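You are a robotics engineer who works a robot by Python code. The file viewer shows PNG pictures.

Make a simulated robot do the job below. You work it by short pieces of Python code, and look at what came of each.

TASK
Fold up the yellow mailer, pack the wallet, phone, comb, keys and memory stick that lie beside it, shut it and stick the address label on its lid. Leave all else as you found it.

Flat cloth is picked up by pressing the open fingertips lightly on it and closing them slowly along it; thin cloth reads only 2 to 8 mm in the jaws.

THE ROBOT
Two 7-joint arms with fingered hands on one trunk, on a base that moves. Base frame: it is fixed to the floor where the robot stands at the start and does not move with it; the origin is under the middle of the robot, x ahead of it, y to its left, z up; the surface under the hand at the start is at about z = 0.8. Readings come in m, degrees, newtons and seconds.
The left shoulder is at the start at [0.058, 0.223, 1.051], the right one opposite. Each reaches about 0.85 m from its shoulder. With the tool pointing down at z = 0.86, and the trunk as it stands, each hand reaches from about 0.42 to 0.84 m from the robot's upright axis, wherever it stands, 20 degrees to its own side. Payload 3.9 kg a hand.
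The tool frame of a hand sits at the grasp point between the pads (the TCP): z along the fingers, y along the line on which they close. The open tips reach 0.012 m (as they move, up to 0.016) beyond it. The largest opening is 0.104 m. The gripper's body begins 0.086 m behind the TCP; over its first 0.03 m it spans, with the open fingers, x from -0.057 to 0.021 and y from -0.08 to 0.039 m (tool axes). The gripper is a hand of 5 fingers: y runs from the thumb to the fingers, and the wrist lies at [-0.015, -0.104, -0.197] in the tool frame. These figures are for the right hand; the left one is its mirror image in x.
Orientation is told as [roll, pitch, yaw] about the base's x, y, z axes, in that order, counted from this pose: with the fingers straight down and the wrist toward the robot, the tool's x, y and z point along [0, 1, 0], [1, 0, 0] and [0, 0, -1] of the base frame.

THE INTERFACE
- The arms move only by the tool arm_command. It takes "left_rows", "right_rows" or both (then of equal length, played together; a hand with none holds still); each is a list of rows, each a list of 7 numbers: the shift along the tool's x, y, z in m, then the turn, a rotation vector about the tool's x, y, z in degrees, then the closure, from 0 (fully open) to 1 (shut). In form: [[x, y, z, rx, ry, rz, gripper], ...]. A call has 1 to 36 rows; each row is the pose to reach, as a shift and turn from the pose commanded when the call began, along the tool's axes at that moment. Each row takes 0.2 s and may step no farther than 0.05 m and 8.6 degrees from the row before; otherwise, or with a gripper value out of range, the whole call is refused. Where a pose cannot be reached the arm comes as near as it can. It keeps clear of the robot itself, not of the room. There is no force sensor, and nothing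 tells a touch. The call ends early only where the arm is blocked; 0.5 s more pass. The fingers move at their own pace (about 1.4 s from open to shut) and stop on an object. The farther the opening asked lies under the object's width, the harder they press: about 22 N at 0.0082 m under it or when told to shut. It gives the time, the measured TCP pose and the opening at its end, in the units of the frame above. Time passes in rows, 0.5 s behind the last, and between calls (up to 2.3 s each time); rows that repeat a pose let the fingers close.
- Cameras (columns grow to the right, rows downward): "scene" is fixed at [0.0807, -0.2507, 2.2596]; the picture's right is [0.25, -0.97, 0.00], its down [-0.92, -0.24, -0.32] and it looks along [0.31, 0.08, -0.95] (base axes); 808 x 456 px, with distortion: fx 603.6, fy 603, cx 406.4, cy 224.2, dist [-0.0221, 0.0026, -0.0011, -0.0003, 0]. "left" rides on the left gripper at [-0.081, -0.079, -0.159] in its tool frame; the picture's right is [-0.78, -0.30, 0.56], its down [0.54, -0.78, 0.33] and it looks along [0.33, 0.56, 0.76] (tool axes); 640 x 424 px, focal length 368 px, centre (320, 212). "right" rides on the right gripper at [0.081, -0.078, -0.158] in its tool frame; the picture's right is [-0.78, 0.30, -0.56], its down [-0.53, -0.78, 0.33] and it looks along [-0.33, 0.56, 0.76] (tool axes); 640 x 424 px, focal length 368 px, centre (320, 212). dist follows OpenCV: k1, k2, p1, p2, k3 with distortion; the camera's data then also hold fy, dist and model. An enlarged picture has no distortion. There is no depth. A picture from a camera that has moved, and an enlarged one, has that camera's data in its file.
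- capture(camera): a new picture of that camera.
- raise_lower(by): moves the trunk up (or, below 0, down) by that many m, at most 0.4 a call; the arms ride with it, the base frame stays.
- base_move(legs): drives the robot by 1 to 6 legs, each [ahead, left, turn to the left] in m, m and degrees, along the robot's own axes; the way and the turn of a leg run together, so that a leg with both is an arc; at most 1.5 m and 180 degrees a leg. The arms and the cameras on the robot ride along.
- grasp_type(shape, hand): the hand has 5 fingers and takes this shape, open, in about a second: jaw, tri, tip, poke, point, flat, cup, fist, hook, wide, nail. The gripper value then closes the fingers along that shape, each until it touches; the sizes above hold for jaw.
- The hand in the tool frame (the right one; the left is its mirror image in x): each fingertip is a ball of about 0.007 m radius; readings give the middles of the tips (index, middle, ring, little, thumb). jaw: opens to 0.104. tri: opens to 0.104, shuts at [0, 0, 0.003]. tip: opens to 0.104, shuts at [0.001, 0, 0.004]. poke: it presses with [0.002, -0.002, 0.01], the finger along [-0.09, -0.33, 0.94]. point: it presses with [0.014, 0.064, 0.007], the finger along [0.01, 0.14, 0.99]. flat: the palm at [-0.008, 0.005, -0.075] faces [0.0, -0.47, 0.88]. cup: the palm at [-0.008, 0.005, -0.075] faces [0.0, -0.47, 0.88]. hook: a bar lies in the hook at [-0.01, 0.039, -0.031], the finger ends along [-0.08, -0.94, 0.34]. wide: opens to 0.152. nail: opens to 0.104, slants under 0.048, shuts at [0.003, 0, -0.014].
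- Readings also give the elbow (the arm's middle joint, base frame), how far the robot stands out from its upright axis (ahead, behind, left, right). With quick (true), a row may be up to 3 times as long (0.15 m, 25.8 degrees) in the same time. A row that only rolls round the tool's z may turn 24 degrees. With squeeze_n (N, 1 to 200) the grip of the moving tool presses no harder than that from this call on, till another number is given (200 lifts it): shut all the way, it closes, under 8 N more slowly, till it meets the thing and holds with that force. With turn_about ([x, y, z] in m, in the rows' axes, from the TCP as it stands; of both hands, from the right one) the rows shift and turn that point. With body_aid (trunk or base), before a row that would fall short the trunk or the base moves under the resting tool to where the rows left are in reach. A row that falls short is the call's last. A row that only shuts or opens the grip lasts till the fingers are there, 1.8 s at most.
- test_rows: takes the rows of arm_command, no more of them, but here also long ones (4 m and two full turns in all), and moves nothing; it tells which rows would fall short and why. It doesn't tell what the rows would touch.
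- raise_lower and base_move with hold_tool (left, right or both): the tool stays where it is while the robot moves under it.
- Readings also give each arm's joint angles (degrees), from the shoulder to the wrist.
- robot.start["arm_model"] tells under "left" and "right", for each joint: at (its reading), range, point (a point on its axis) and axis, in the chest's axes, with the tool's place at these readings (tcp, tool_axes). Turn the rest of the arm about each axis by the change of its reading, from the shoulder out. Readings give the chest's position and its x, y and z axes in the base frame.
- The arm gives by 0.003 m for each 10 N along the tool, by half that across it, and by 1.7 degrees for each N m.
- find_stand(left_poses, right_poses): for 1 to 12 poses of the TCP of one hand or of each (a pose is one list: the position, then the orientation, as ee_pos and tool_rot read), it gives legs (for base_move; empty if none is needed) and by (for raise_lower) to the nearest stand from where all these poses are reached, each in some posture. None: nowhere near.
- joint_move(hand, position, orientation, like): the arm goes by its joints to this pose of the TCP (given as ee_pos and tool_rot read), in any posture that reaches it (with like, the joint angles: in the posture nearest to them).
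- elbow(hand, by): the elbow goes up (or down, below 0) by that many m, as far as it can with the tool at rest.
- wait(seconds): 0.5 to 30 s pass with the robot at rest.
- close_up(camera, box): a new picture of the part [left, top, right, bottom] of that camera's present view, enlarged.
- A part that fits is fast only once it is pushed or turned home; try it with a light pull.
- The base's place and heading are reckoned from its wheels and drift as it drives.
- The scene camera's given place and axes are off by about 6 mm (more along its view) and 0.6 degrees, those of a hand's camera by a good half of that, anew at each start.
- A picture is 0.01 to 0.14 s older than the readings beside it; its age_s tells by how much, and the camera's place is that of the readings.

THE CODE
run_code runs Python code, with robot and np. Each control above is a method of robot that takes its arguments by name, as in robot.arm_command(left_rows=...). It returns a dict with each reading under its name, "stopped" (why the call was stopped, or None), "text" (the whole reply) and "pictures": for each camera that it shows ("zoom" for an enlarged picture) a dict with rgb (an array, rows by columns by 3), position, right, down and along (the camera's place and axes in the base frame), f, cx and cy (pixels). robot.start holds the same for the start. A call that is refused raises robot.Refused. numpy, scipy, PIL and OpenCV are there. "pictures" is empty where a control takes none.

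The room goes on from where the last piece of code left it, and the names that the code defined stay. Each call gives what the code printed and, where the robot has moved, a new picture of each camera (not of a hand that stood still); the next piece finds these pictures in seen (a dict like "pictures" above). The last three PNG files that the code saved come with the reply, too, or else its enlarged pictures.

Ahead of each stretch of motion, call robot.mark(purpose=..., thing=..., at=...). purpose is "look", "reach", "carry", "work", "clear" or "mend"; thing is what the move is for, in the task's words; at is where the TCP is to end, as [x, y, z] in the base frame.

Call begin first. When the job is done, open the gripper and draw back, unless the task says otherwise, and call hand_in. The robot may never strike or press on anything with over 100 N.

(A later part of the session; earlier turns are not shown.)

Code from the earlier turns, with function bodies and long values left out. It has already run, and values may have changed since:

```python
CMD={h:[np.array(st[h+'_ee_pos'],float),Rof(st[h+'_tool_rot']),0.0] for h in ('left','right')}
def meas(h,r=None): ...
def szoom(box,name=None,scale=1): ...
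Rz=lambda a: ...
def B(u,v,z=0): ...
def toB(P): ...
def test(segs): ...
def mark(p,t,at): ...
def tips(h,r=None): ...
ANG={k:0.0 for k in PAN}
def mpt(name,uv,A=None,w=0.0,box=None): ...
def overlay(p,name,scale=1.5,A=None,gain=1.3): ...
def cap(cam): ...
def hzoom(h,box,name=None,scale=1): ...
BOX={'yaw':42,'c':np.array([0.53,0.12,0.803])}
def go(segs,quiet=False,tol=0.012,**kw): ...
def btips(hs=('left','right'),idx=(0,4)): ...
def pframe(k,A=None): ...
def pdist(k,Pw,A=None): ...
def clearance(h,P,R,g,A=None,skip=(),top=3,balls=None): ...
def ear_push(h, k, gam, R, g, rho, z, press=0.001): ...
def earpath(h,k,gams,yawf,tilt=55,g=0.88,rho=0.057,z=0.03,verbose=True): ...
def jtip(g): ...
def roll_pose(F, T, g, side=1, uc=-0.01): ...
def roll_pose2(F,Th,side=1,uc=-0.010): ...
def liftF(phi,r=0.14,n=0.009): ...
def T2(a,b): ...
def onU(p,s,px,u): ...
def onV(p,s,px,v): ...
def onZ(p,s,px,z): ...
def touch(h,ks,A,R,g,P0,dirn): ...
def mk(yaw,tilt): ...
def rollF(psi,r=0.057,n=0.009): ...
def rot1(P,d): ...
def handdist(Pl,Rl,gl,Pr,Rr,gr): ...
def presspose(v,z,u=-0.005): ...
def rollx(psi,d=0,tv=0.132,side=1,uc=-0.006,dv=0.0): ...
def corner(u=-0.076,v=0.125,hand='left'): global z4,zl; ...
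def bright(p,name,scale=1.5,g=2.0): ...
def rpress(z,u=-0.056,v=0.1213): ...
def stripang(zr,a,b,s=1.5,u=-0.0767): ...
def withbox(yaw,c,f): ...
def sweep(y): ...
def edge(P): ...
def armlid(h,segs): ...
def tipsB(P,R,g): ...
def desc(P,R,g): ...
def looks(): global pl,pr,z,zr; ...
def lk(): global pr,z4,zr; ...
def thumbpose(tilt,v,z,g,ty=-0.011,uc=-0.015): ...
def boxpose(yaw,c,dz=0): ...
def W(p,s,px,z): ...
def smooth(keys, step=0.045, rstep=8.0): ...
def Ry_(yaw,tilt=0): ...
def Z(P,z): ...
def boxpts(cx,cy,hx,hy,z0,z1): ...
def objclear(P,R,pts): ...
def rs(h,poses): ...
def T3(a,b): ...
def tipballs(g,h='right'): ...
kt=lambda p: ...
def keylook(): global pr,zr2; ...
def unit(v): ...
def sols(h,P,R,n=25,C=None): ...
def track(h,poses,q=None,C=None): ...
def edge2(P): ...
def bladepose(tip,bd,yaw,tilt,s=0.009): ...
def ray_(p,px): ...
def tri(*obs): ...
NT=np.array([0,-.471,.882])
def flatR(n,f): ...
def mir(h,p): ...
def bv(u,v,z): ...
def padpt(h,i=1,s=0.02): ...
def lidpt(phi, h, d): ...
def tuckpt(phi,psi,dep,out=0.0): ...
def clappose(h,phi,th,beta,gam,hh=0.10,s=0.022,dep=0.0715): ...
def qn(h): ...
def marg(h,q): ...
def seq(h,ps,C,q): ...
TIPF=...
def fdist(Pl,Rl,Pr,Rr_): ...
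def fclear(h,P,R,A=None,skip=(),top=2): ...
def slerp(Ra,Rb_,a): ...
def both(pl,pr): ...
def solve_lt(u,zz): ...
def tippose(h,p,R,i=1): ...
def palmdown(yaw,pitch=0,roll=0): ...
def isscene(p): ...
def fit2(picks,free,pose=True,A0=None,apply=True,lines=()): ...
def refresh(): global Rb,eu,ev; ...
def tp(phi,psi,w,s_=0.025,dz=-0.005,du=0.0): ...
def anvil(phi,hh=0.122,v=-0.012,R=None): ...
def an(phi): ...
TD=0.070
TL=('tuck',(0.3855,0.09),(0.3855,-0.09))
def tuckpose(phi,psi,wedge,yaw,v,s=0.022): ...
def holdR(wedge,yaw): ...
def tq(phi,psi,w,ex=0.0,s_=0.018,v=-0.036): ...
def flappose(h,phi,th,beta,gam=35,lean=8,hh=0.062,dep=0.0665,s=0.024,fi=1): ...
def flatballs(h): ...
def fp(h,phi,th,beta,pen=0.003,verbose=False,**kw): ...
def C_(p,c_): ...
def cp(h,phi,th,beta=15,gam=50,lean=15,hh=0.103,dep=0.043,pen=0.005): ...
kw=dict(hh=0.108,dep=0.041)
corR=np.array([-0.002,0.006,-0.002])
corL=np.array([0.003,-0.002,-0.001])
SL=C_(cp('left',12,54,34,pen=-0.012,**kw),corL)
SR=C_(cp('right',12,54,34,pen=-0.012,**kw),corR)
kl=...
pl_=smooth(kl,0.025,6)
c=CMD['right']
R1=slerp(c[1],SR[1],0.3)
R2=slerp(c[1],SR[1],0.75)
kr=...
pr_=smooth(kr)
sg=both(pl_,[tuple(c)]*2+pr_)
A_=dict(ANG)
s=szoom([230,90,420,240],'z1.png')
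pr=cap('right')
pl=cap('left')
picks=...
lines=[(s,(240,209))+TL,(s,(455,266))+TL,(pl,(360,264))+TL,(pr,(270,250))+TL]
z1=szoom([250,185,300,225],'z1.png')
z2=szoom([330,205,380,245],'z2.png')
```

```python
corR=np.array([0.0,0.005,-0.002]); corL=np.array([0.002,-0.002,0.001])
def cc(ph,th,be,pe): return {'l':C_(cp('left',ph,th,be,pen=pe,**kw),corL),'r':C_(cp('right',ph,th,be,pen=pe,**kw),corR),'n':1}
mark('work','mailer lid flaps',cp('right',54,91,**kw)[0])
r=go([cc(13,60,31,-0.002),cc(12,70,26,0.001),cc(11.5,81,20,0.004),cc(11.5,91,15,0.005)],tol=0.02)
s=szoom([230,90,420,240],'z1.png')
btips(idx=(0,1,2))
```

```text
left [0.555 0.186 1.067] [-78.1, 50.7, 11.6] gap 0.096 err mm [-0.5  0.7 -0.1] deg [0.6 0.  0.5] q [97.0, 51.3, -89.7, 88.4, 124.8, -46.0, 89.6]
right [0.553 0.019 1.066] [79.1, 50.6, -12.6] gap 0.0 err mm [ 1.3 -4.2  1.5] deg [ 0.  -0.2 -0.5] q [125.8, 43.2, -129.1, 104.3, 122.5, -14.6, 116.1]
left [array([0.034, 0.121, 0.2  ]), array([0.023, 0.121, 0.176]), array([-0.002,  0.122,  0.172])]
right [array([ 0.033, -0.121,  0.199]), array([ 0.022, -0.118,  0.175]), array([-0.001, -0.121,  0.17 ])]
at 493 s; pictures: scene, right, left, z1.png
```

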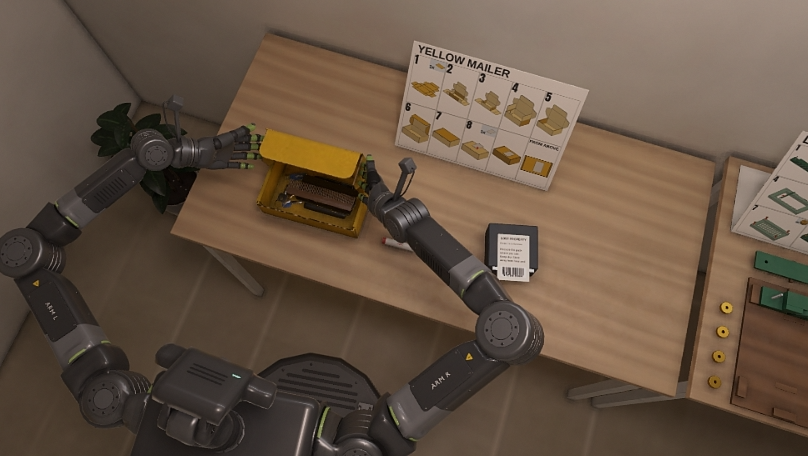

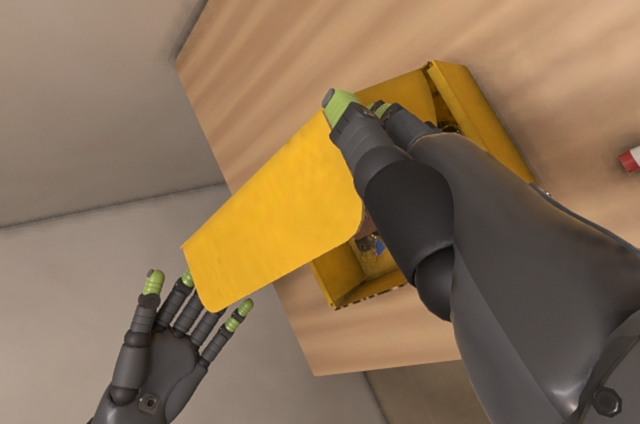

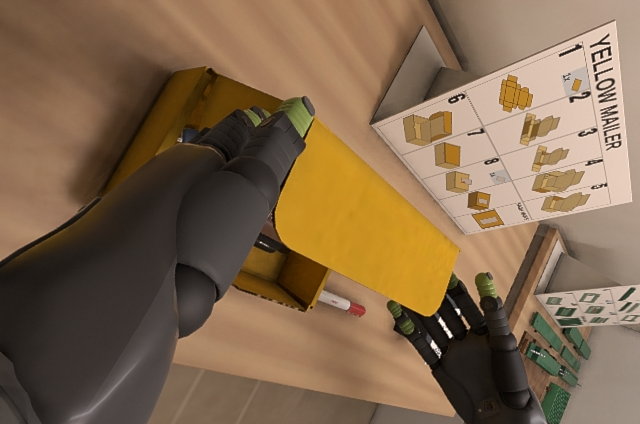

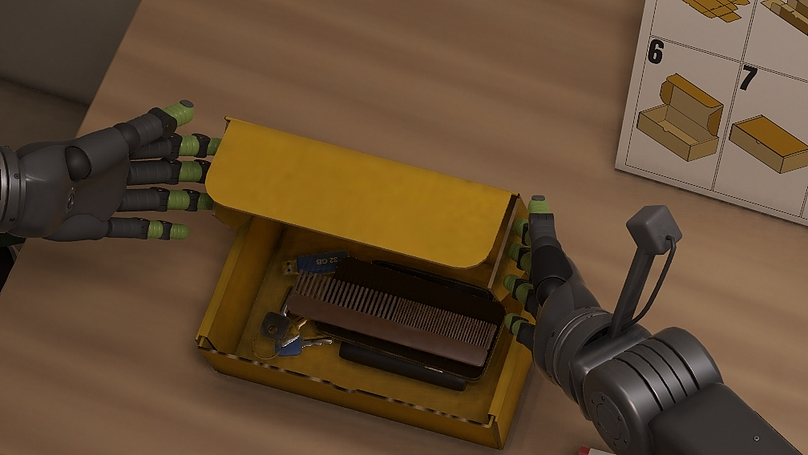

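```python
r=go([cc(17,92,15,0.005),cc(23,92,15,0.005),cc(29,92,15,0.005),cc(34,92,15,0.005)],tol=0.02)
s=szoom([230,110,420,260],'z1.png')
zl=hzoom('left',[150,40,330,160],'z2.png'); zr=hzoom('right',[340,30,520,150],'z3.png')
```

```text
left [0.522 0.187 1.039] [-78.2, 50.3, 11.6] gap 0.0003 err mm [-0.7  1.3  2.6] deg [ 0.6 -0.4  0.5] q [95.6, 56.3, -92.9, 97.3, 122.5, -40.1, 91.0]
right [0.52  0.021 1.036] [79.1, 50.6, -12.5] gap 0.0 err mm [ 1.1 -3.   2.7] deg [ 0.  -0.2 -0.4] q [131.5, 39.7, -141.5, 111.9, 118.6, -2.5, 122.6]
at 495 s; pictures: scene, right, left, z1.png, z2.png, z3.png
```

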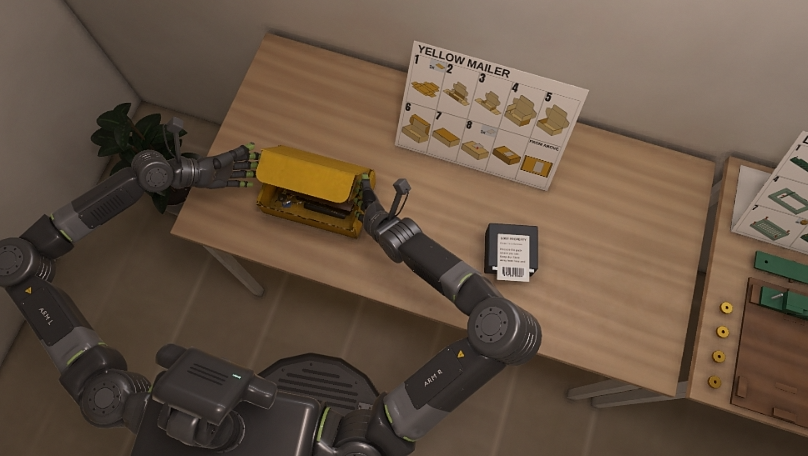

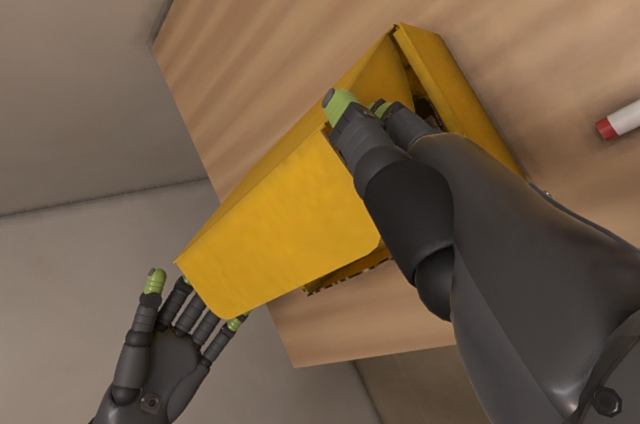

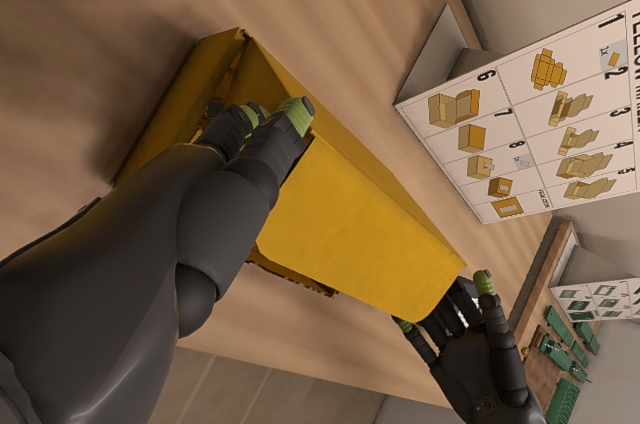

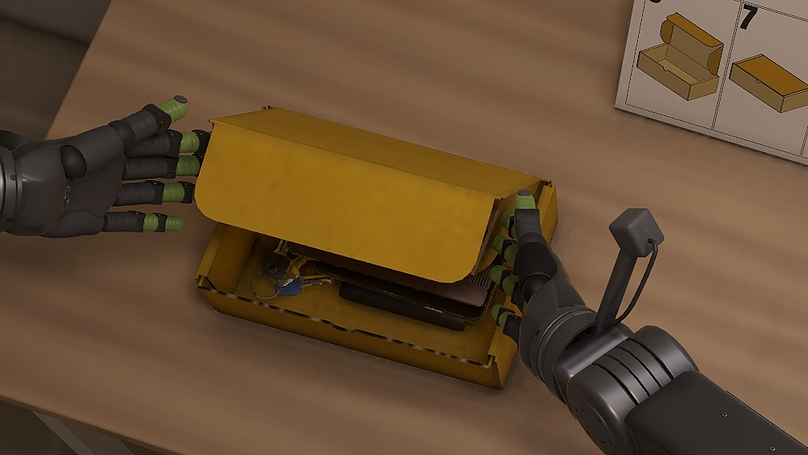

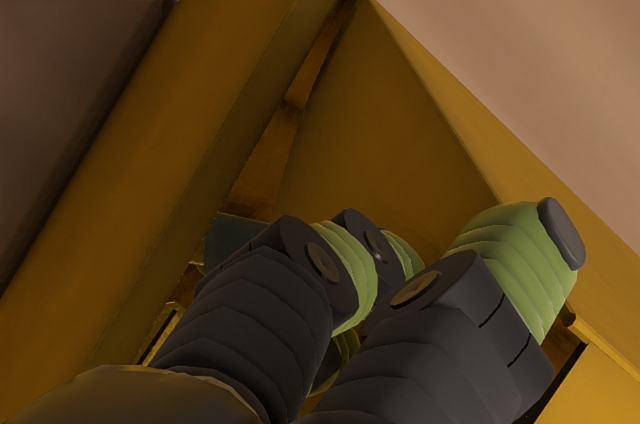

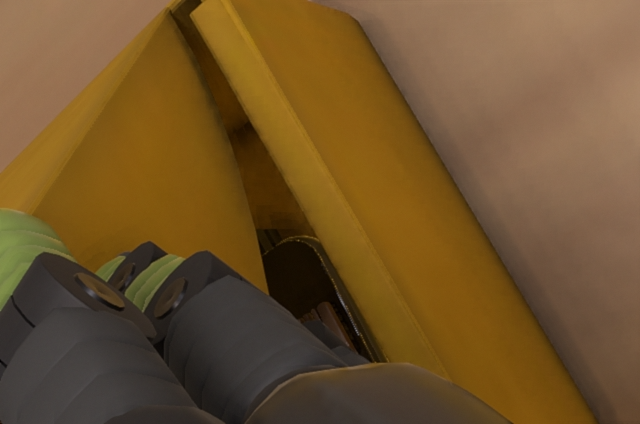

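```python
sg=[cc(40,91,15,0.004),cc(46,91,15,0.004),cc(51,91,15,0.0035),cc(55,91,15,0.0035)]
t_=robot.test_rows(**{k+'_rows':v for k,v in {}.items()}) if False else None
test(sg)
```

```text
4 rows: every row is in reach
left fingertips at the last pose, as now bent (base frame): [[0.573, 0.225, 0.934], [0.561, 0.222, 0.911], [0.537, 0.226, 0.906], [0.506, 0.236, 0.911], [0.57, 0.24, 0.986]]
right fingertips at the last pose, as now bent (base frame): [[0.571, -0.019, 0.932], [0.558, -0.014, 0.91], [0.536, -0.018, 0.904], [0.504, -0.028, 0.908], [0.566, -0.033, 0.983]]
at 495 s; pictures: scene
```

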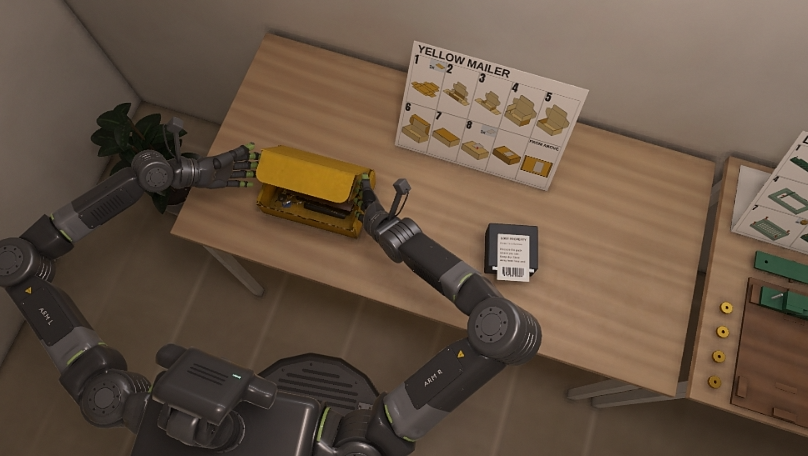

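```python
r=go(sg+[cc(58,91,15,0.0035)],tol=0.02)
s=szoom([230,130,420,270],'z1.png')
```

```text
left [0.504 0.189 0.992] [-78.7, 50.7, 10.9] gap 0.0003 err mm [-0.6  0.9  0.5] deg [ 0.2 -0.   0.2] q [90.0, 58.9, -93.5, 100.9, 121.2, -35.4, 88.0]
right [0.503 0.02  0.991] [79.2, 50.8, -12.0] gap 0.096 err mm [ 3.2 -2.2  2.2] deg [0.1 0.  0. ] q [128.9, 37.5, -147.1, 115.2, 133.1, 6.9, 105.7]
at 497 s; pictures: scene, right, left, z1.png
```

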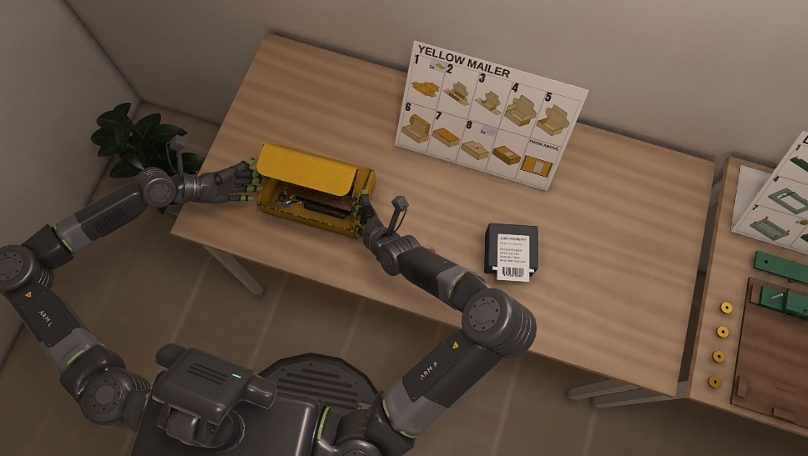

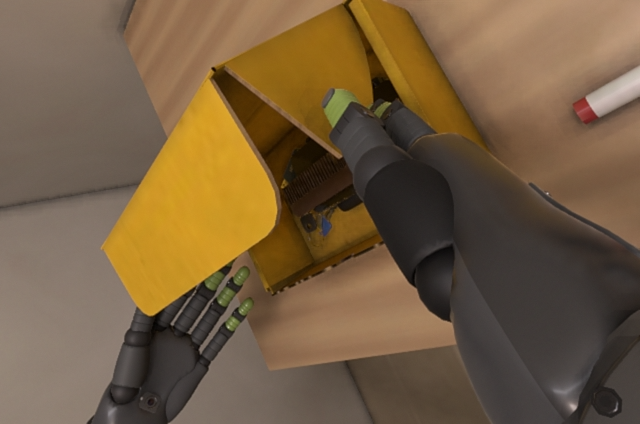

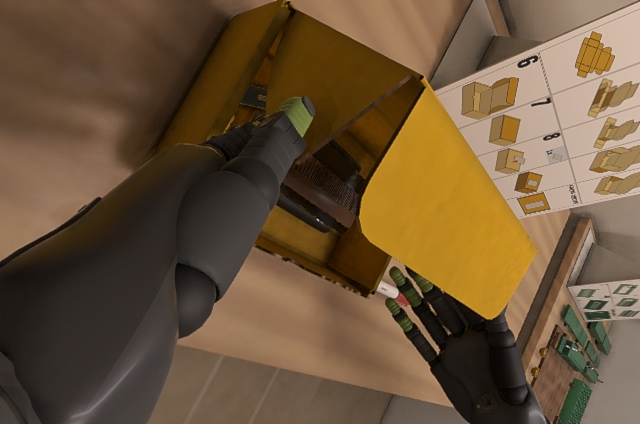

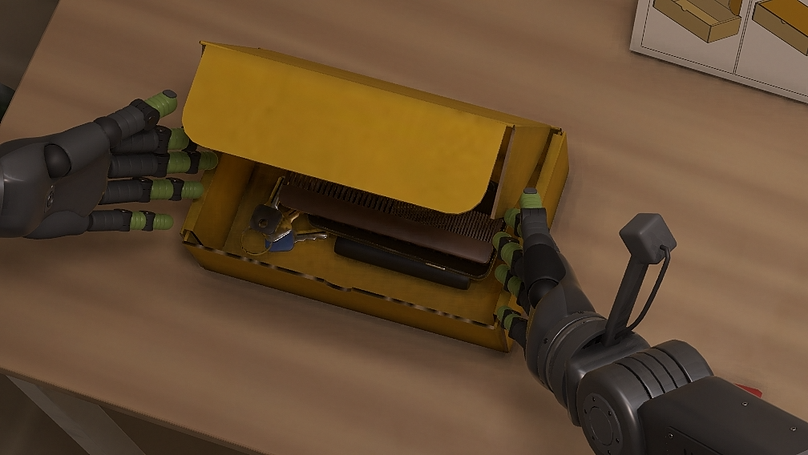

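```python
pr=cap('right'); pl=cap('left')
picks=[(s,(509,125),'lid',(0.3155,-0.116)),(s,(202,42),'lid',(0.3155,0.116)),(pl,(423,78),'lid',(0.3155,0.116)),(pr,(214,69),'lid',(0.3155,-0.116)),(s,(493,217),'flR',(0.2855,-0.185)),(pr,(339,157),'flR',(0.2855,-0.185)),
 (s,(185,240),'front',(-0.158,0.1235)),(s,(560,130),'back',(0.1595,-0.1235)),(s,(207,269),'base',(-0.0795,0.125)),(s,(508,351),'base',(-0.0795,-0.125)),(s,(495,325),'front',(-0.158,-0.1235)),(pl,(288,5),'back',(0.1595,0.1235))]
lines=[(s,(215,151))+TL,(s,(440,212))+TL,(pl,(390,258))+TL,(pr,(235,262))+TL]
ANG.update(lid=29,flL=92,flR=92)
fit2(picks,['lid','tuck','flR','front'],pose=True,lines=lines)
Rb=Rz(BOX['yaw'])
btips(idx=(0,1,2,4))
for h,k in (('left','flL'),('right','flR')):
    o=pdist(k,tips(h)); print(h,np.round(np.c_[o[1][:,0]-0.1595,abs(o[1][:,1])-0.114,o[0],o[2]],3).tolist())
overlay(pr,'z2.png',1.3); overlay(pl,'z3.png',1.3)
```

```text
{'lid': 26.7, 'tuck': 76.9, 'flR': 91.0, 'front': 86.1} yaw -0.66 [0.588 0.103 0.803] res [2.8 3.1 3.5 3.  3.3 1.5 1.2 1.9 0.8 1.3 0.4 3.8] [-0.3 -1.  -1.1 -4.1]
left [array([-0.019,  0.119,  0.126]), array([-0.028,  0.119,  0.102]), array([-0.052,  0.123,  0.097]), array([-0.02 ,  0.137,  0.176])]
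right [array([-0.016, -0.119,  0.124]), array([-0.029, -0.112,  0.103]), array([-0.05 , -0.12 ,  0.095]), array([-0.02 , -0.136,  0.175])]
left [[0.086, 0.071, 0.006, -0.007], [0.069, 0.089, 0.017, -0.008], [0.075, 0.113, 0.042, -0.013], [0.094, 0.138, 0.069, -0.023], [0.132, 0.049, 0.023, -0.025]]
right [[0.083, 0.069, 0.005, -0.007], [0.071, 0.089, 0.016, 0.0], [0.073, 0.112, 0.04, -0.008], [0.091, 0.139, 0.069, -0.019], [0.131, 0.05, 0.021, -0.023]]
at 497 s; pictures: z2.png, z3.png
```

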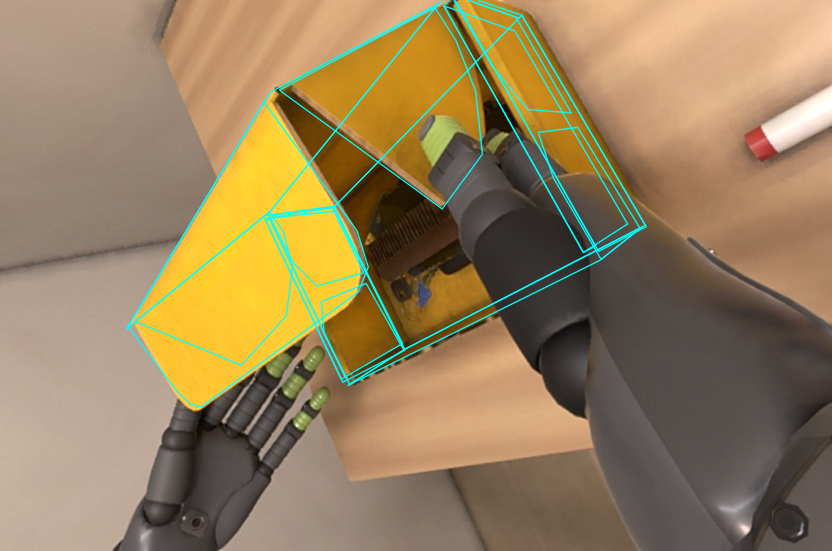

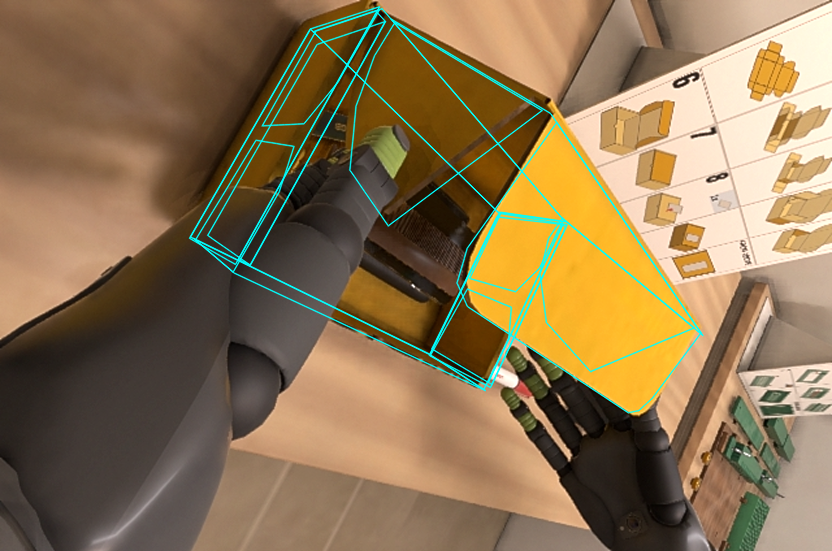

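```python
def lidhand(phi,gap=0.0,yaw=-25,v0=0.025,extra=2,slide=0.0):
    R=holdR(90-phi+extra,yaw); n_=R@NT
    w=np.radians(90-phi+extra); f0=bv(np.cos(w),0,-np.sin(w))
    return B(0.083,v0,0.0800)-R@padpt('left',1,0.02)-n_*gap+f0*slide,R,0.0
ANG.update(flL=88,flR=88)
for ph in (58,68,80,90):
    P,R,g=lidhand(ph); A_=dict(ANG);A_.update(lid=ph+1,tuck=100)
    Pb,Rr,N=flatballs('left'); d=pdist('lid',P+Pb@R.T,A_); dd=d[0]-Rr-0.0015
    print(ph,[(N[i],round(dd[i]*1000,1),round(d[1][i][0]-0.1595,3)) for i in np.argsort(dd)[:7]],fclear('left',P,R,A_,skip=('lid','back','tuck','flL')),seq('left',[(P,R,g)],None,qn('left'))[0])
for gap in (0.10,0.08,0.07,0.06):
    P,R,g=lidhand(58,gap,slide=0.012); print(gap,fclear('left',P,R),seq('left',[(P,R,g)],None,qn('left'))[0])
Rt=palmdown(28,18,0)
def tpush(phi,psi,dep=0.040,pen=0.0,v=-0.018,R=None):
    R=Rt if R is None else R
    u,z=tuckpt(phi,psi,dep,0.0088-pen); return tippose('right',B(u,v,z),R),R,0.0
for ph,ps_ in [(58,75),(58,104),(66,104),(70,102)]:
    P,R,g=tpush(ph,ps_); A_=dict(ANG);A_.update(lid=ph+1,tuck=ps_)
    print(ph,ps_,fclear('right',P,R,A_,top=3),fdist(*lidhand(ph)[:2],P,R),np.round(tuckpt(ph,ps_,TD,0.0015),3),seq('right',[(P,R,g)],None,np.array([90,35,-110,110,20,-40,100.]))[:2])
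```

```text
58 [('f3_0', np.float64(-5.5), np.float64(-0.003)), ('f0_0', np.float64(-4.1), np.float64(0.002)), ('f3_1', np.float64(-3.8), np.float64(0.002)), ('f4_0', np.float64(-2.6), np.float64(0.057)), ('f4_1', np.float64(-1.9), np.float64(0.063)), ('f4_2', np.float64(-1.3), np.float64(0.069)), ('f0_1', np.float64(-1.2), np.float64(0.008))] [(35.5, 'inL', 'f3_3'), (35.5, 'stL', 'f3_3')] [(0, 48)]
68 [('f3_0', np.float64(-5.3), np.float64(-0.004)), ('f0_0', np.float64(-4.1), np.float64(0.002)), ('f3_1', np.float64(-3.7), np.float64(0.002)), ('f4_0', np.float64(-2.6), np.float64(0.057)), ('f4_1', np.float64(-1.9), np.float64(0.063)), ('f4_2', np.float64(-1.2), np.float64(0.069)), ('f0_1', np.float64(-1.2), np.float64(0.008))] [(35.1, 'inL', 'f3_4'), (35.1, 'stL', 'f3_4')] [(0, 42)]
80 [('f3_0', np.float64(-5.1), np.float64(-0.004)), ('f0_0', np.float64(-4.1), np.float64(0.002)), ('f3_1', np.float64(-3.8), np.float64(0.001)), ('f4_0', np.float64(-2.6), np.float64(0.057)), ('f4_1', np.float64(-2.0), np.float64(0.062)), ('f4_2', np.float64(-1.3), np.float64(0.068)), ('f0_1', np.float64(-1.3), np.float64(0.007))] [(27.2, 'inL', 'b'), (27.2, 'stL', 'b')] [(0, 43)]
90 [('f3_0', np.float64(-5.0), np.float64(-0.004)), ('f0_0', np.float64(-4.2), np.float64(0.001)), ('f3_1', np.float64(-3.9), np.float64(0.001)), ('f4_0', np.float64(-2.7), np.float64(0.056)), ('f4_1', np.float64(-2.0), np.float64(0.062)), ('f4_2', np.float64(-1.4), np.float64(0.068)), ('f0_1', np.float64(-1.3), np.float64(0.007))] [(8.9, 'inL', 'b'), (8.9, 'stL', 'b')] [(0, 51)]
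0.1 [(24.9, 'lid', 'f4_13'), (24.9, 'tuck', 'f4_13')] [(0, 42)]
0.08 [(6.7, 'lid', 'f4_13'), (6.7, 'tuck', 'f4_13')] [(0, 44)]
0.07 [(-2.7, 'lid', 'b'), (-2.7, 'tuck', 'b')] [(0, 45)]
0.06 [(-12.7, 'lid', 'b'), (-12.7, 'tuck', 'b')] [(0, 46)]
58 75 [(-1.2, 'tuck', 'f1_0'), (26.9, 'lid', 'f2_0'), (51.7, 'front', 'f1_0')] (77, 'f4_12', 'f1_0') [-0.103  0.115] ([(0, 14)], array([ 104.044,   29.159, -112.465,  130.383,   35.011,  -68.434,   96.552]))
58 104 [(-2.4, 'tuck', 'f2_0'), (25.3, 'lid', 'f2_1'), (39.2, 'front', 'f1_0')] (70, 'f4_9', 'f1_0') [-0.073  0.095] ([(0, 17)], array([ 102.339,   29.255, -113.712,  127.283,   32.967,  -65.863,   95.636]))
66 104 [(-3.0, 'tuck', 'f2_0'), (16.9, 'front', 'f1_0'), (23.7, 'lid', 'f2_2')] (71, 'f4_9', 'f1_0') [-0.074  0.073] ([(0, 17)], array([  98.596,   28.836, -114.535,  126.98 ,   28.659,  -66.871,   96.808]))
70 102 [(-3.1, 'tuck', 'f2_0'), (6.0, 'front', 'f1_0'), (23.2, 'lid', 'f2_2')] (71, 'f4_10', 'f1_0') [-0.076  0.063] ([(0, 17)], array([  96.758,   28.625, -114.938,  126.755,   26.585,  -67.345,   97.328]))
at 497 s; pictures: none, as the robot has not moved
```

```python
PLa,RLa,_=lidhand(58,0.086,slide=0.012)
c=CMD['left']
R1=slerp(c[1],RLa,0.1);R2=slerp(c[1],RLa,0.45);R3=slerp(c[1],RLa,0.85)
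kl=[(c[0],c[1],0.0),(c[0]+bv(0.004,0.025,0.012),c[1],0.0),(tippose('left',B(0.03,0.185,0.165),R1),R1,0.0),(tippose('left',B(0.10,0.15,0.205),R2),R2,0.0),(PLa+bv(0.006,0.04,0.022),R3,0.0),(PLa,RLa,0.0)]
pl_=smooth(kl)
A_=dict(ANG);A_.update(lid=22)
for P,R,g in pl_: print(np.round(toB(P),3),fclear('left',P,R),fclear('left',P,R,A_,top=1),fdist(P,R,*meas('right'))[0])
print(seq('left',pl_,None,qn('left'))[0])
test(rs('l',pl_))
```

```text
[-0.075  0.12   0.209] [(25.5, 'flL', 'f1_0'), (38.4, 'outL', 'f2_0')] [(25.8, 'flL', 'f1_0')] 255
[-0.046  0.147  0.238] [(54.4, 'lid', 'f0_0'), (55.7, 'flL', 'f1_0')] [(55.4, 'flL', 'f1_0')] 289
[-0.029  0.15   0.244] [(58.4, 'lid', 'f1_0'), (60.4, 'flL', 'f1_0')] [(56.7, 'lid', 'f0_0')] 297
[-0.02   0.146  0.246] [(57.5, 'lid', 'f1_0'), (59.4, 'flL', 'f1_0')] [(55.1, 'lid', 'f1_0')] 298
[-0.012  0.139  0.246] [(57.8, 'lid', 'f1_0'), (59.4, 'flL', 'f1_0')] [(53.2, 'lid', 'f1_0')] 296
[-0.005  0.131  0.247] [(61.0, 'lid', 'f1_0'), (62.3, 'flL', 'f1_0')] [(54.4, 'lid', 'f1_0')] 291
[0.004 0.124 0.247] [(65.4, 'lid', 'f2_0'), (66.8, 'flL', 'f2_0')] [(59.2, 'lid', 'f2_0')] 286
[0.016 0.117 0.239] [(69.2, 'lid', 'f3_0'), (70.7, 'flL', 'f3_0')] [(63.8, 'lid', 'f3_0')] 276
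[0.031 0.11  0.22 ] [(73.3, 'lid', 'f3_0'), (74.6, 'flL', 'f3_0')] [(64.4, 'lid', 'f4_5')] 263
[0.045 0.103 0.195] [(65.0, 'lid', 'f4_10'), (65.7, 'tuck', 'f4_9')] [(53.5, 'lid', 'f4_9')] 247
[0.055 0.094 0.171] [(51.1, 'lid', 'f4_13'), (51.9, 'tuck', 'f4_12')] [(39.7, 'lid', 'f4_12')] 231
[0.06  0.083 0.152] [(38.7, 'lid', 'f4_13'), (38.7, 'tuck', 'f4_13')] [(26.5, 'lid', 'f4_13')] 212
[0.059 0.066 0.14 ] [(26.0, 'lid', 'b'), (26.5, 'tuck', 'b')] [(14.1, 'lid', 'f4_13')] 185
[0.054 0.042 0.129] [(12.0, 'lid', 'f4_13'), (12.0, 'tuck', 'f4_13')] [(-0.7, 'lid', 'f4_13')] 152
[(0, 38), (0, 35), (0, 36), (0, 38), (0, 40), (0, 42), (0, 44), (0, 46), (0, 48), (0, 48), (0, 46), (0, 45), (0, 44), (0, 43)]
14 rows: every row is in reach
left fingertips at the last pose, as now bent (base frame): [[0.727, 0.104, 0.951], [0.746, 0.118, 0.943], [0.745, 0.143, 0.943], [0.735, 0.174, 0.951], [0.685, 0.096, 0.985]]
at 497 s; pictures: scene
```

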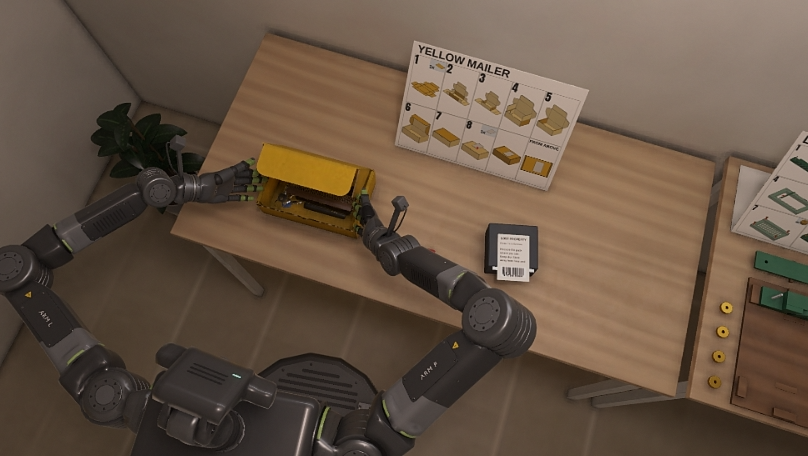

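```python
mark('reach','mailer lid',PLa)
r=go(rs('l',pl_),tol=0.02)
s=szoom([230,130,420,270],'z1.png')
zr=hzoom('right',[180,130,400,310],'z2.png')
```

```text
left [0.641 0.146 0.933] [-13.6, 3.5, -22.6] gap 0.096 err mm [-1.5  2.2  1.1] deg [ 0.2  0.2 -0. ] q [94.2, 21.2, -93.1, 57.5, 99.4, -52.5, 10.8]
at 501 s; pictures: scene, left, z1.png, z2.png
```

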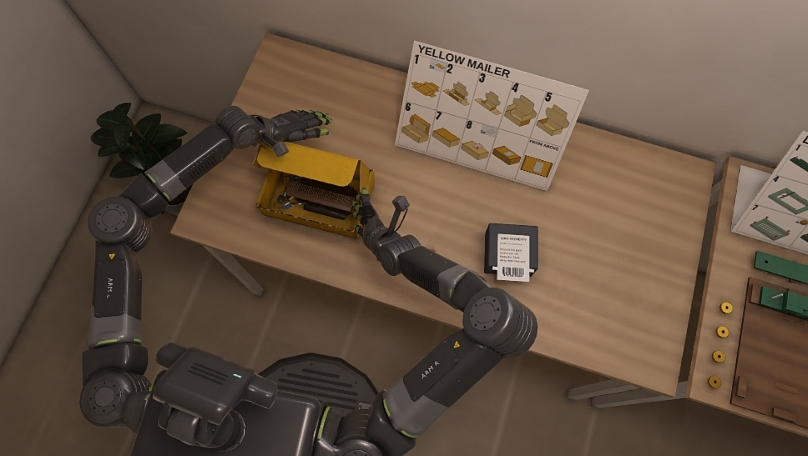

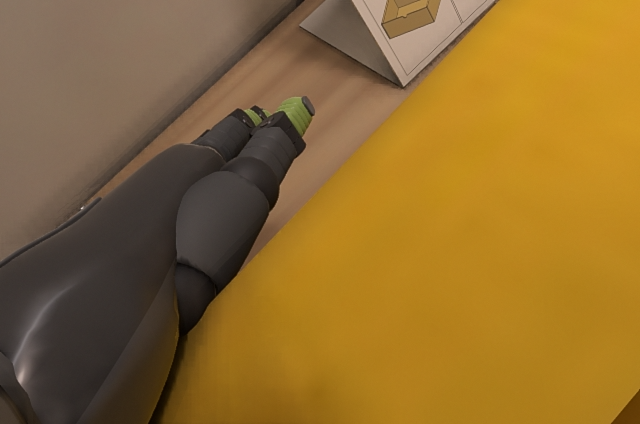

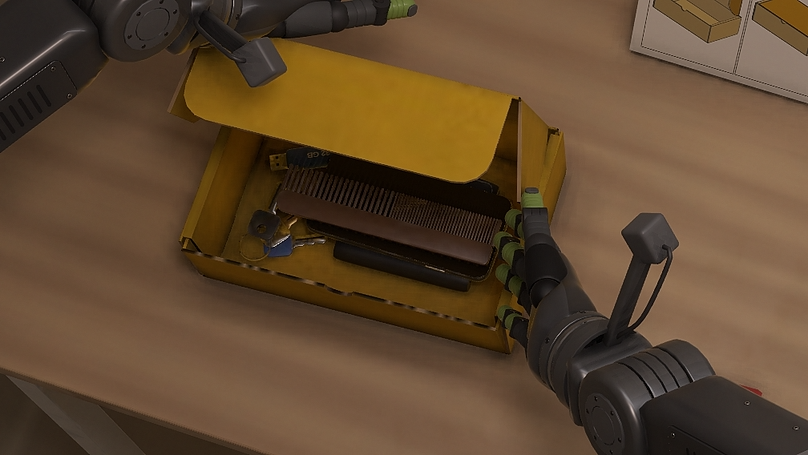

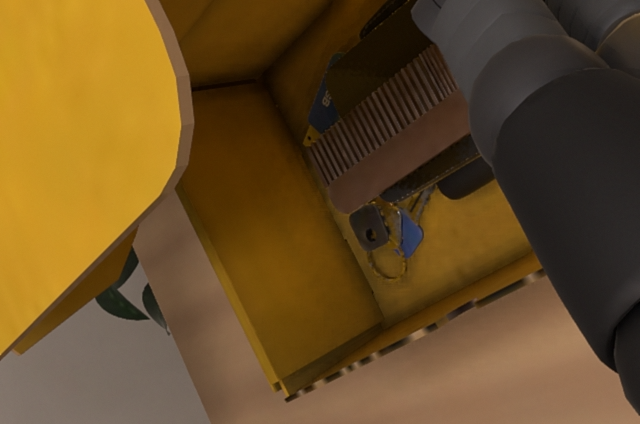

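```python
pr=cap('right')
picks=[(s,(517,98),'lid',(0.3155,-0.116)),(s,(519,200),'flR',(0.2855,-0.185)),(s,(169,108),'flL',(0.2855,0.185)),
 (s,(183,246),'front',(-0.158,0.1235)),(s,(558,130),'back',(0.1595,-0.1235)),(s,(204,274),'base',(-0.0795,0.125)),(s,(508,351),'base',(-0.0795,-0.125)),(s,(495,327),'front',(-0.158,-0.1235)),(zr,(288,400),'front',(-0.158,0.1235))]
lines=[(s,(215,123))+TL,(s,(450,181))+TL,(zr,(60,300))+TL]
ANG.update(lid=16,flL=65,flR=72)
fit2(picks,['lid','tuck','flR','flL','front'],pose=True,lines=lines)
Rb=Rz(BOX['yaw'])
def cq(h,phi,th,beta=15,pen=0.0,hh=0.128,dep=0.014,gam=52,lean=1):
    sg_=1 if h=='left' else -1
    R=flappose(h,phi,th,beta,gam,lean)[1]; t=np.radians(th); o=0.0088
    u,z=lidpt(phi,hh,dep*np.sin(t)-o*np.cos(t)); v=sg_*(0.114+dep*np.cos(t)+o*np.sin(t)-pen)
    return tippose(h,B(u,v,z),R,0),R,0.0
for ph,th,be,pe in [(15,66,15,-0.022),(15,90,15,-0.012),(15,90,15,0),(15,90,15,0.013),(35,90,15,0.013),(60,90,15,0.013)]:
    P,R,g=cq('right',ph,th,be,pe); A_=dict(ANG);A_.update(lid=ph+1,flR=min(th,97) if pe<0.01 else 97)
    o=pdist('flR',P+TIPF@R.T,A_)
    print(ph,th,pe,np.round(np.c_[o[1][:,0]-0.1595,abs(o[1][:,1])-0.114,-o[2]-0.0088],3).tolist(),fclear('right',P,R,A_,skip=('flR',),top=2))
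```

```text
{'lid': 18.5, 'tuck': 99.4, 'flR': 78.2, 'flL': 72.6, 'front': 84.0} yaw 0.23 [0.585 0.102 0.803] res [2.7 0.9 2.4 2.5 1.6 1.6 0.6 1.9 8. ] [ 0.1  0.6 -1.4]
15 66 -0.022 [[0.128, 0.023, 0.02], [0.108, 0.039, 0.017], [0.108, 0.063, 0.013], [0.125, 0.092, 0.005], [0.183, 0.014, 0.027]] [(24.8, 'lid', 'f0_0'), (36.3, 'tuck', 'f0_0')]
15 90 -0.012 [[0.128, 0.014, 0.012], [0.108, 0.03, 0.015], [0.108, 0.054, 0.022], [0.125, 0.083, 0.027], [0.183, 0.003, 0.015]] [(13.4, 'lid', 'f0_0'), (23.3, 'tuck', 'f0_1')]
15 90 0 [[0.128, 0.014, -0.0], [0.108, 0.03, 0.003], [0.108, 0.054, 0.01], [0.125, 0.083, 0.015], [0.183, 0.003, 0.003]] [(5.6, 'lid', 'f0_0'), (13.0, 'tuck', 'f0_2')]
15 90 0.013 [[0.128, 0.015, -0.011], [0.108, 0.03, -0.006], [0.108, 0.053, 0.004], [0.125, 0.081, 0.012], [0.183, 0.003, -0.01]] [(1.7, 'tuck', 'f0_3'), (4.1, 'lid', 'f0_0')]
35 90 0.013 [[0.128, 0.015, -0.011], [0.115, 0.036, -0.005], [0.123, 0.057, 0.004], [0.149, 0.078, 0.011], [0.176, -0.015, -0.012]] [(1.7, 'tuck', 'f0_3'), (3.5, 'lid', 'f0_2')]
60 90 0.013 [[0.128, 0.015, -0.011], [0.126, 0.039, -0.005], [0.142, 0.055, 0.004], [0.174, 0.063, 0.009], [0.159, -0.032, -0.014]] [(-2.8, 'lid', 'f0_3'), (0.8, 'tuck', 'f2_0')]
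at 501 s; pictures: none, as the robot has not moved
```

```python
ANG.update(tuck=76)
picks2=picks[:8]; fit2(picks2,['lid','flR','flL','front'],pose=True,lines=lines[:2]); Rb=Rz(BOX['yaw'])
overlay(s,'z1.png',1.1)
corR=np.array([-0.001,0.004,-0.002]); corL=np.array([0.001,-0.001,0.0])
SL=C_(cq('left',15,64,24,-0.020),corL); SR=C_(cq('right',15,64,24,-0.020),corR)
c=CMD['left']
R2=slerp(c[1],SL[1],0.2);R3=slerp(c[1],SL[1],0.65)
kl=[(c[0],c[1],0.0),(c[0]+bv(0.004,0.05,0.03),R2,0.0),(tippose('left',B(0.09,0.155,0.205),R3),R3,0.0),SL]
pl_=smooth(kl)
c=CMD['right']
kr=[(c[0],c[1],0.0),(c[0]+bv(0.003,-0.04,0.008),c[1],0.0),(SR[0]+bv(-0.022,-0.022,-0.03),slerp(c[1],SR[1],0.7),0.0),SR]
pr_=smooth(kr,0.025,5)
sg=both(pl_,pr_)
A_=dict(ANG);A_.update(lid=15,flL=60,flR=60)
for a in sg: print(fclear('left',*a['l'][:2],A_,top=1),fclear('right',*a['r'][:2],A_,top=1))
def cc(ph,th,be,pe): return {'l':C_(cq('left',ph,th,be,pe),corL),'r':C_(cq('right',ph,th,be,pe),corR),'n':1}
sq=[cc(15,75,21,-0.010),cc(15,85,17,-0.001),cc(15,90,15,0.007),cc(15,90,15,0.013)]
rot=[cc(ph,90,15,0.014) for ph in (21,28,35,42,48,54,60)]
test(sg+sq+rot)
```

```text
{'lid': 18.9, 'flR': 77.5, 'flL': 73.0, 'front': 85.3} yaw -0.02 [0.586 0.103 0.803] res [1.5 1.9 2.7 0.7 1.4 1.  1.2 0.2] [-1.9 -0.8]
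[(0.4, 'lid', 'f4_12')] [(4.7, 'flR', 'f4_0')]
[(14.5, 'lid', 'f4_12')] [(11.9, 'flR', 'f0_0')]
[(28.3, 'lid', 'f4_10')] [(6.1, 'flR', 'f0_0')]
[(39.9, 'lid', 'f4_7')] [(5.3, 'flR', 'f0_0')]
[(47.9, 'lid', 'f4_3')] [(9.0, 'flR', 'f1_0')]
[(50.7, 'lid', 'f4_0')] [(9.7, 'flR', 'f1_0')]
[(42.2, 'lid', 'f0_0')] [(4.1, 'flR', 'f2_0')]
[(34.4, 'lid', 'f0_0')] [(4.1, 'flR', 'f2_0')]
[(28.4, 'lid', 'f0_0')] [(4.1, 'flR', 'f2_0')]
[(22.1, 'flL', 'f3_0')] [(4.1, 'flR', 'f2_0')]
[(7.9, 'flL', 'f2_0')] [(4.1, 'flR', 'f2_0')]
22 rows: every row is in reach
left fingertips at the last pose, as now bent (base frame): [[0.549, 0.213, 0.935], [0.538, 0.216, 0.912], [0.516, 0.222, 0.906], [0.484, 0.23, 0.912], [0.545, 0.216, 0.988]]
right fingertips at the last pose, as now bent (base frame): [[0.55, -0.006, 0.933], [0.539, -0.004, 0.911], [0.518, -0.014, 0.905], [0.486, -0.024, 0.911], [0.546, -0.009, 0.986]]
at 501 s; pictures: scene, z1.png
```

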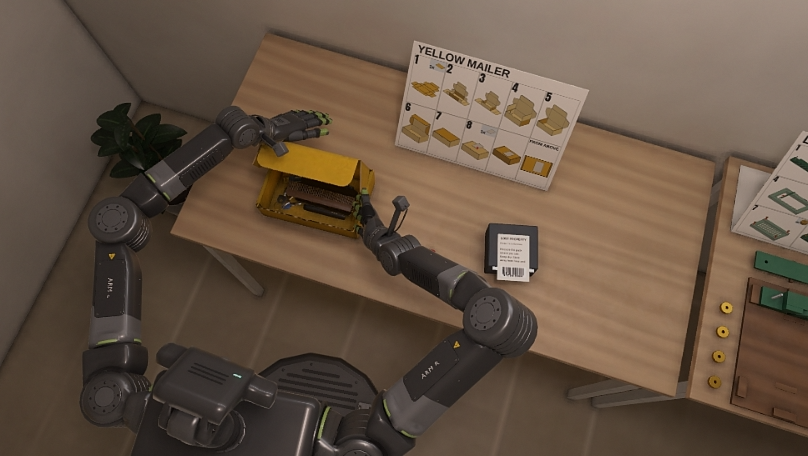

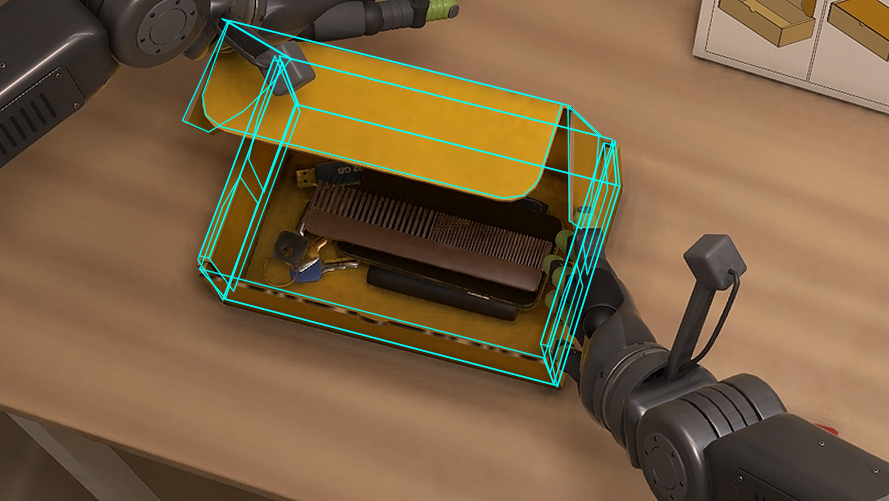

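```python
SL=C_(cq('left',17,70,22,-0.020),corL); SR=C_(cq('right',17,70,22,-0.020),corR)
c=CMD['left']
R2=slerp(c[1],SL[1],0.2);R3=slerp(c[1],SL[1],0.65)
pl_=smooth([(c[0],c[1],0.0),(c[0]+bv(0.004,0.05,0.03),R2,0.0),(tippose('left',B(0.09,0.155,0.205),R3),R3,0.0),SL])
c=CMD['right']
pr_=smooth([(c[0],c[1],0.0),(c[0]+bv(0.003,-0.035,0.008),c[1],0.0),(SR[0]+bv(-0.022,-0.018,-0.03),slerp(c[1],SR[1],0.7),0.0),SR],0.025,5)
mark('mend','mailer lid flaps',SR[0])
r=go(both(pl_,pr_),tol=0.02)
btips(idx=(0,1,2))
s=szoom([230,110,420,260],'z1.png')
```

```text
left [0.544 0.211 1.053] [-59.4, 44.8, 18.6] gap 0.096 err mm [-3.1  2.2  0.8] deg [0.4 0.2 0. ] q [99.8, 50.7, -91.0, 86.1, 118.1, -55.8, 83.4]
right [ 0.547 -0.002  1.052] [60.2, 44.6, -18.1] gap 0.096 err mm [ 1.8 -1.3  1. ] deg [ 0.1 -0.1 -0. ] q [125.6, 43.3, -126.6, 100.3, 122.5, -29.3, 103.3]
left [array([0.034, 0.15 , 0.199]), array([0.022, 0.153, 0.176]), array([0.001, 0.163, 0.171])]
right [array([ 0.035, -0.145,  0.196]), array([ 0.025, -0.145,  0.175]), array([ 0.005, -0.157,  0.169])]
at 505 s; pictures: scene, right, left, z1.png
```

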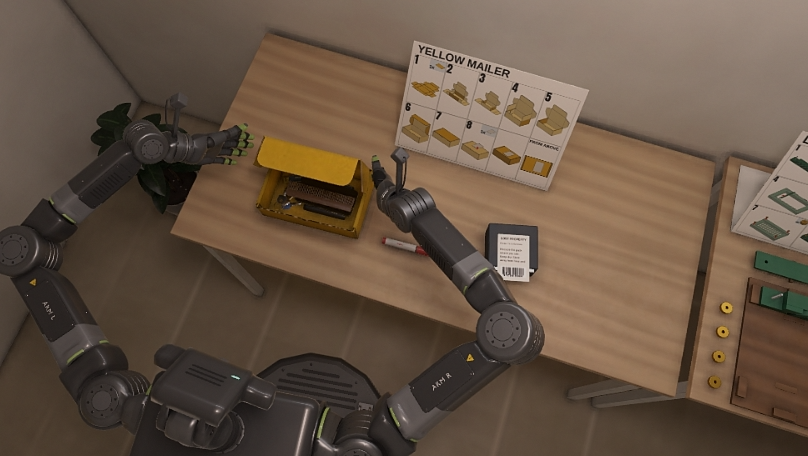

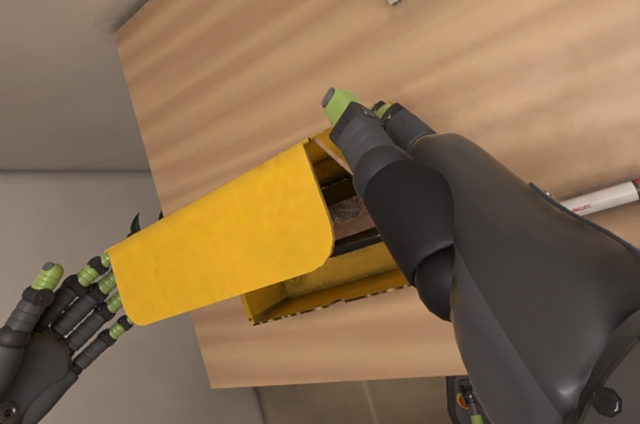

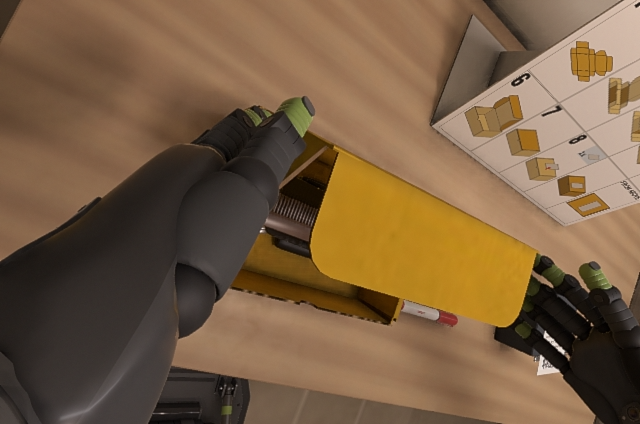

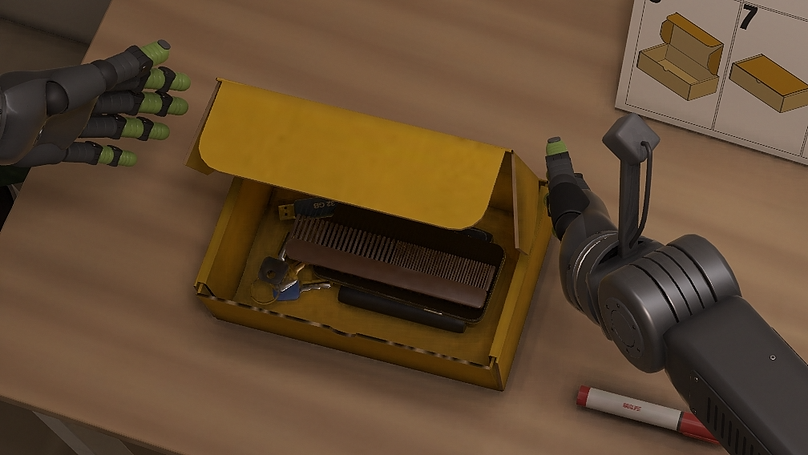

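```python
pr=cap('right'); pl=cap('left')
picks=[(s,(511,151),'lid',(0.3155,-0.116)),(s,(219,79),'lid',(0.3155,0.116)),(pl,(334,146),'lid',(0.3155,0.116)),(pr,(306,139),'lid',(0.3155,-0.116)),(s,(517,248),'flR',(0.2855,-0.185)),(s,(187,165),'flL',(0.2855,0.185)),
 (s,(197,293),'front',(-0.158,0.1235)),(s,(215,317),'base',(-0.0795,0.125)),(s,(503,389),'base',(-0.0795,-0.125)),(s,(490,366),'front',(-0.158,-0.1235))]
lines=[(s,(230,175))+TL,(s,(445,229))+TL,(pl,(350,286))+TL,(pr,(290,278))+TL]
fit2(picks,['lid','tuck','flR','flL','front'],pose=True,lines=lines); Rb=Rz(BOX['yaw'])
print('creaseR by right cam',np.round(onV(pr,1,(306,139),-0.116),4),'creaseL by left cam',np.round(onV(pl,1,(334,146),0.116),4),'model',np.round(lidpt(ANG['lid']-1,0.156,0),4))
print(np.round(toB(mpt('lid',(0.3155,0.116))[0]),4))
btips(idx=(0,1))
print([np.round(toB(CMD[h][0]+CMD[h][1]@mir(h,TIPF[0])),4) for h in ('left','right')])
```

```text
{'lid': 19.2, 'tuck': 73.5, 'flR': 74.1, 'flL': 75.2, 'front': 84.7} yaw 0.22 [0.586 0.103 0.803] res [1.1 2.6 2.8 0.3 1.7 2.5 0.8 2.9 2.  0.7] [-0.9 -1.1 -2.8 -2.6]
creaseR by right cam [ 0.034 -0.116  0.226] creaseL by left cam [0.037 0.116 0.222] model [0.033 0.227]
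[0.034 0.116 0.227]
left [array([0.035, 0.149, 0.199]), array([0.023, 0.153, 0.176])]
right [array([ 0.035, -0.145,  0.196]), array([ 0.024, -0.145,  0.175])]
[array([0.037, 0.146, 0.198]), array([ 0.033, -0.143,  0.196])]
at 505 s; pictures: none, as the robot has not moved
```

```python
corR=np.array([-0.002,0.0025,-0.001]); corL=np.array([0.002,-0.003,-0.001])
mark('work','mailer lid flaps',cq('right',60,90)[0])
r=go([cc(18,80,19,-0.008),cc(18,88,16,0.001),cc(18,90,15,0.008),cc(18,90,15,0.013)],tol=0.02)
btips(idx=(0,1,2)); print(r['left_fingertips'][:3],r['right_fingertips'][:3])
s=szoom([230,110,420,260],'z1.png')
```

```text
left [0.545 0.165 1.053] [-58.9, 44.3, 26.9] gap 0.0002 err mm [-2.2  4.2  3.1] deg [ 0.9 -0.   0.7] q [103.7, 48.1, -95.9, 94.9, 106.1, -47.6, 105.2]
right [0.547 0.039 1.054] [59.7, 44.6, -26.0] gap 0.0 err mm [ 3.  -4.8  4.3] deg [-0.2  0.  -0.8] q [127.7, 36.0, -128.1, 103.5, 102.6, -25.2, 134.4]
left [array([0.03 , 0.119, 0.198]), array([0.018, 0.118, 0.175]), array([-0.005,  0.123,  0.171])]
right [array([ 0.031, -0.118,  0.2  ]), array([ 0.019, -0.115,  0.177]), array([-0.003, -0.122,  0.171])]
[[-0.0109, 0.0994, -0.029], [0.0113, 0.1072, -0.0201], [0.033, 0.0967, -0.0245]] [[0.0118, 0.0976, -0.0283], [-0.0103, 0.1048, -0.018], [-0.0325, 0.0973, -0.0234]]
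at 506 s; pictures: scene, right, left, z1.png
```

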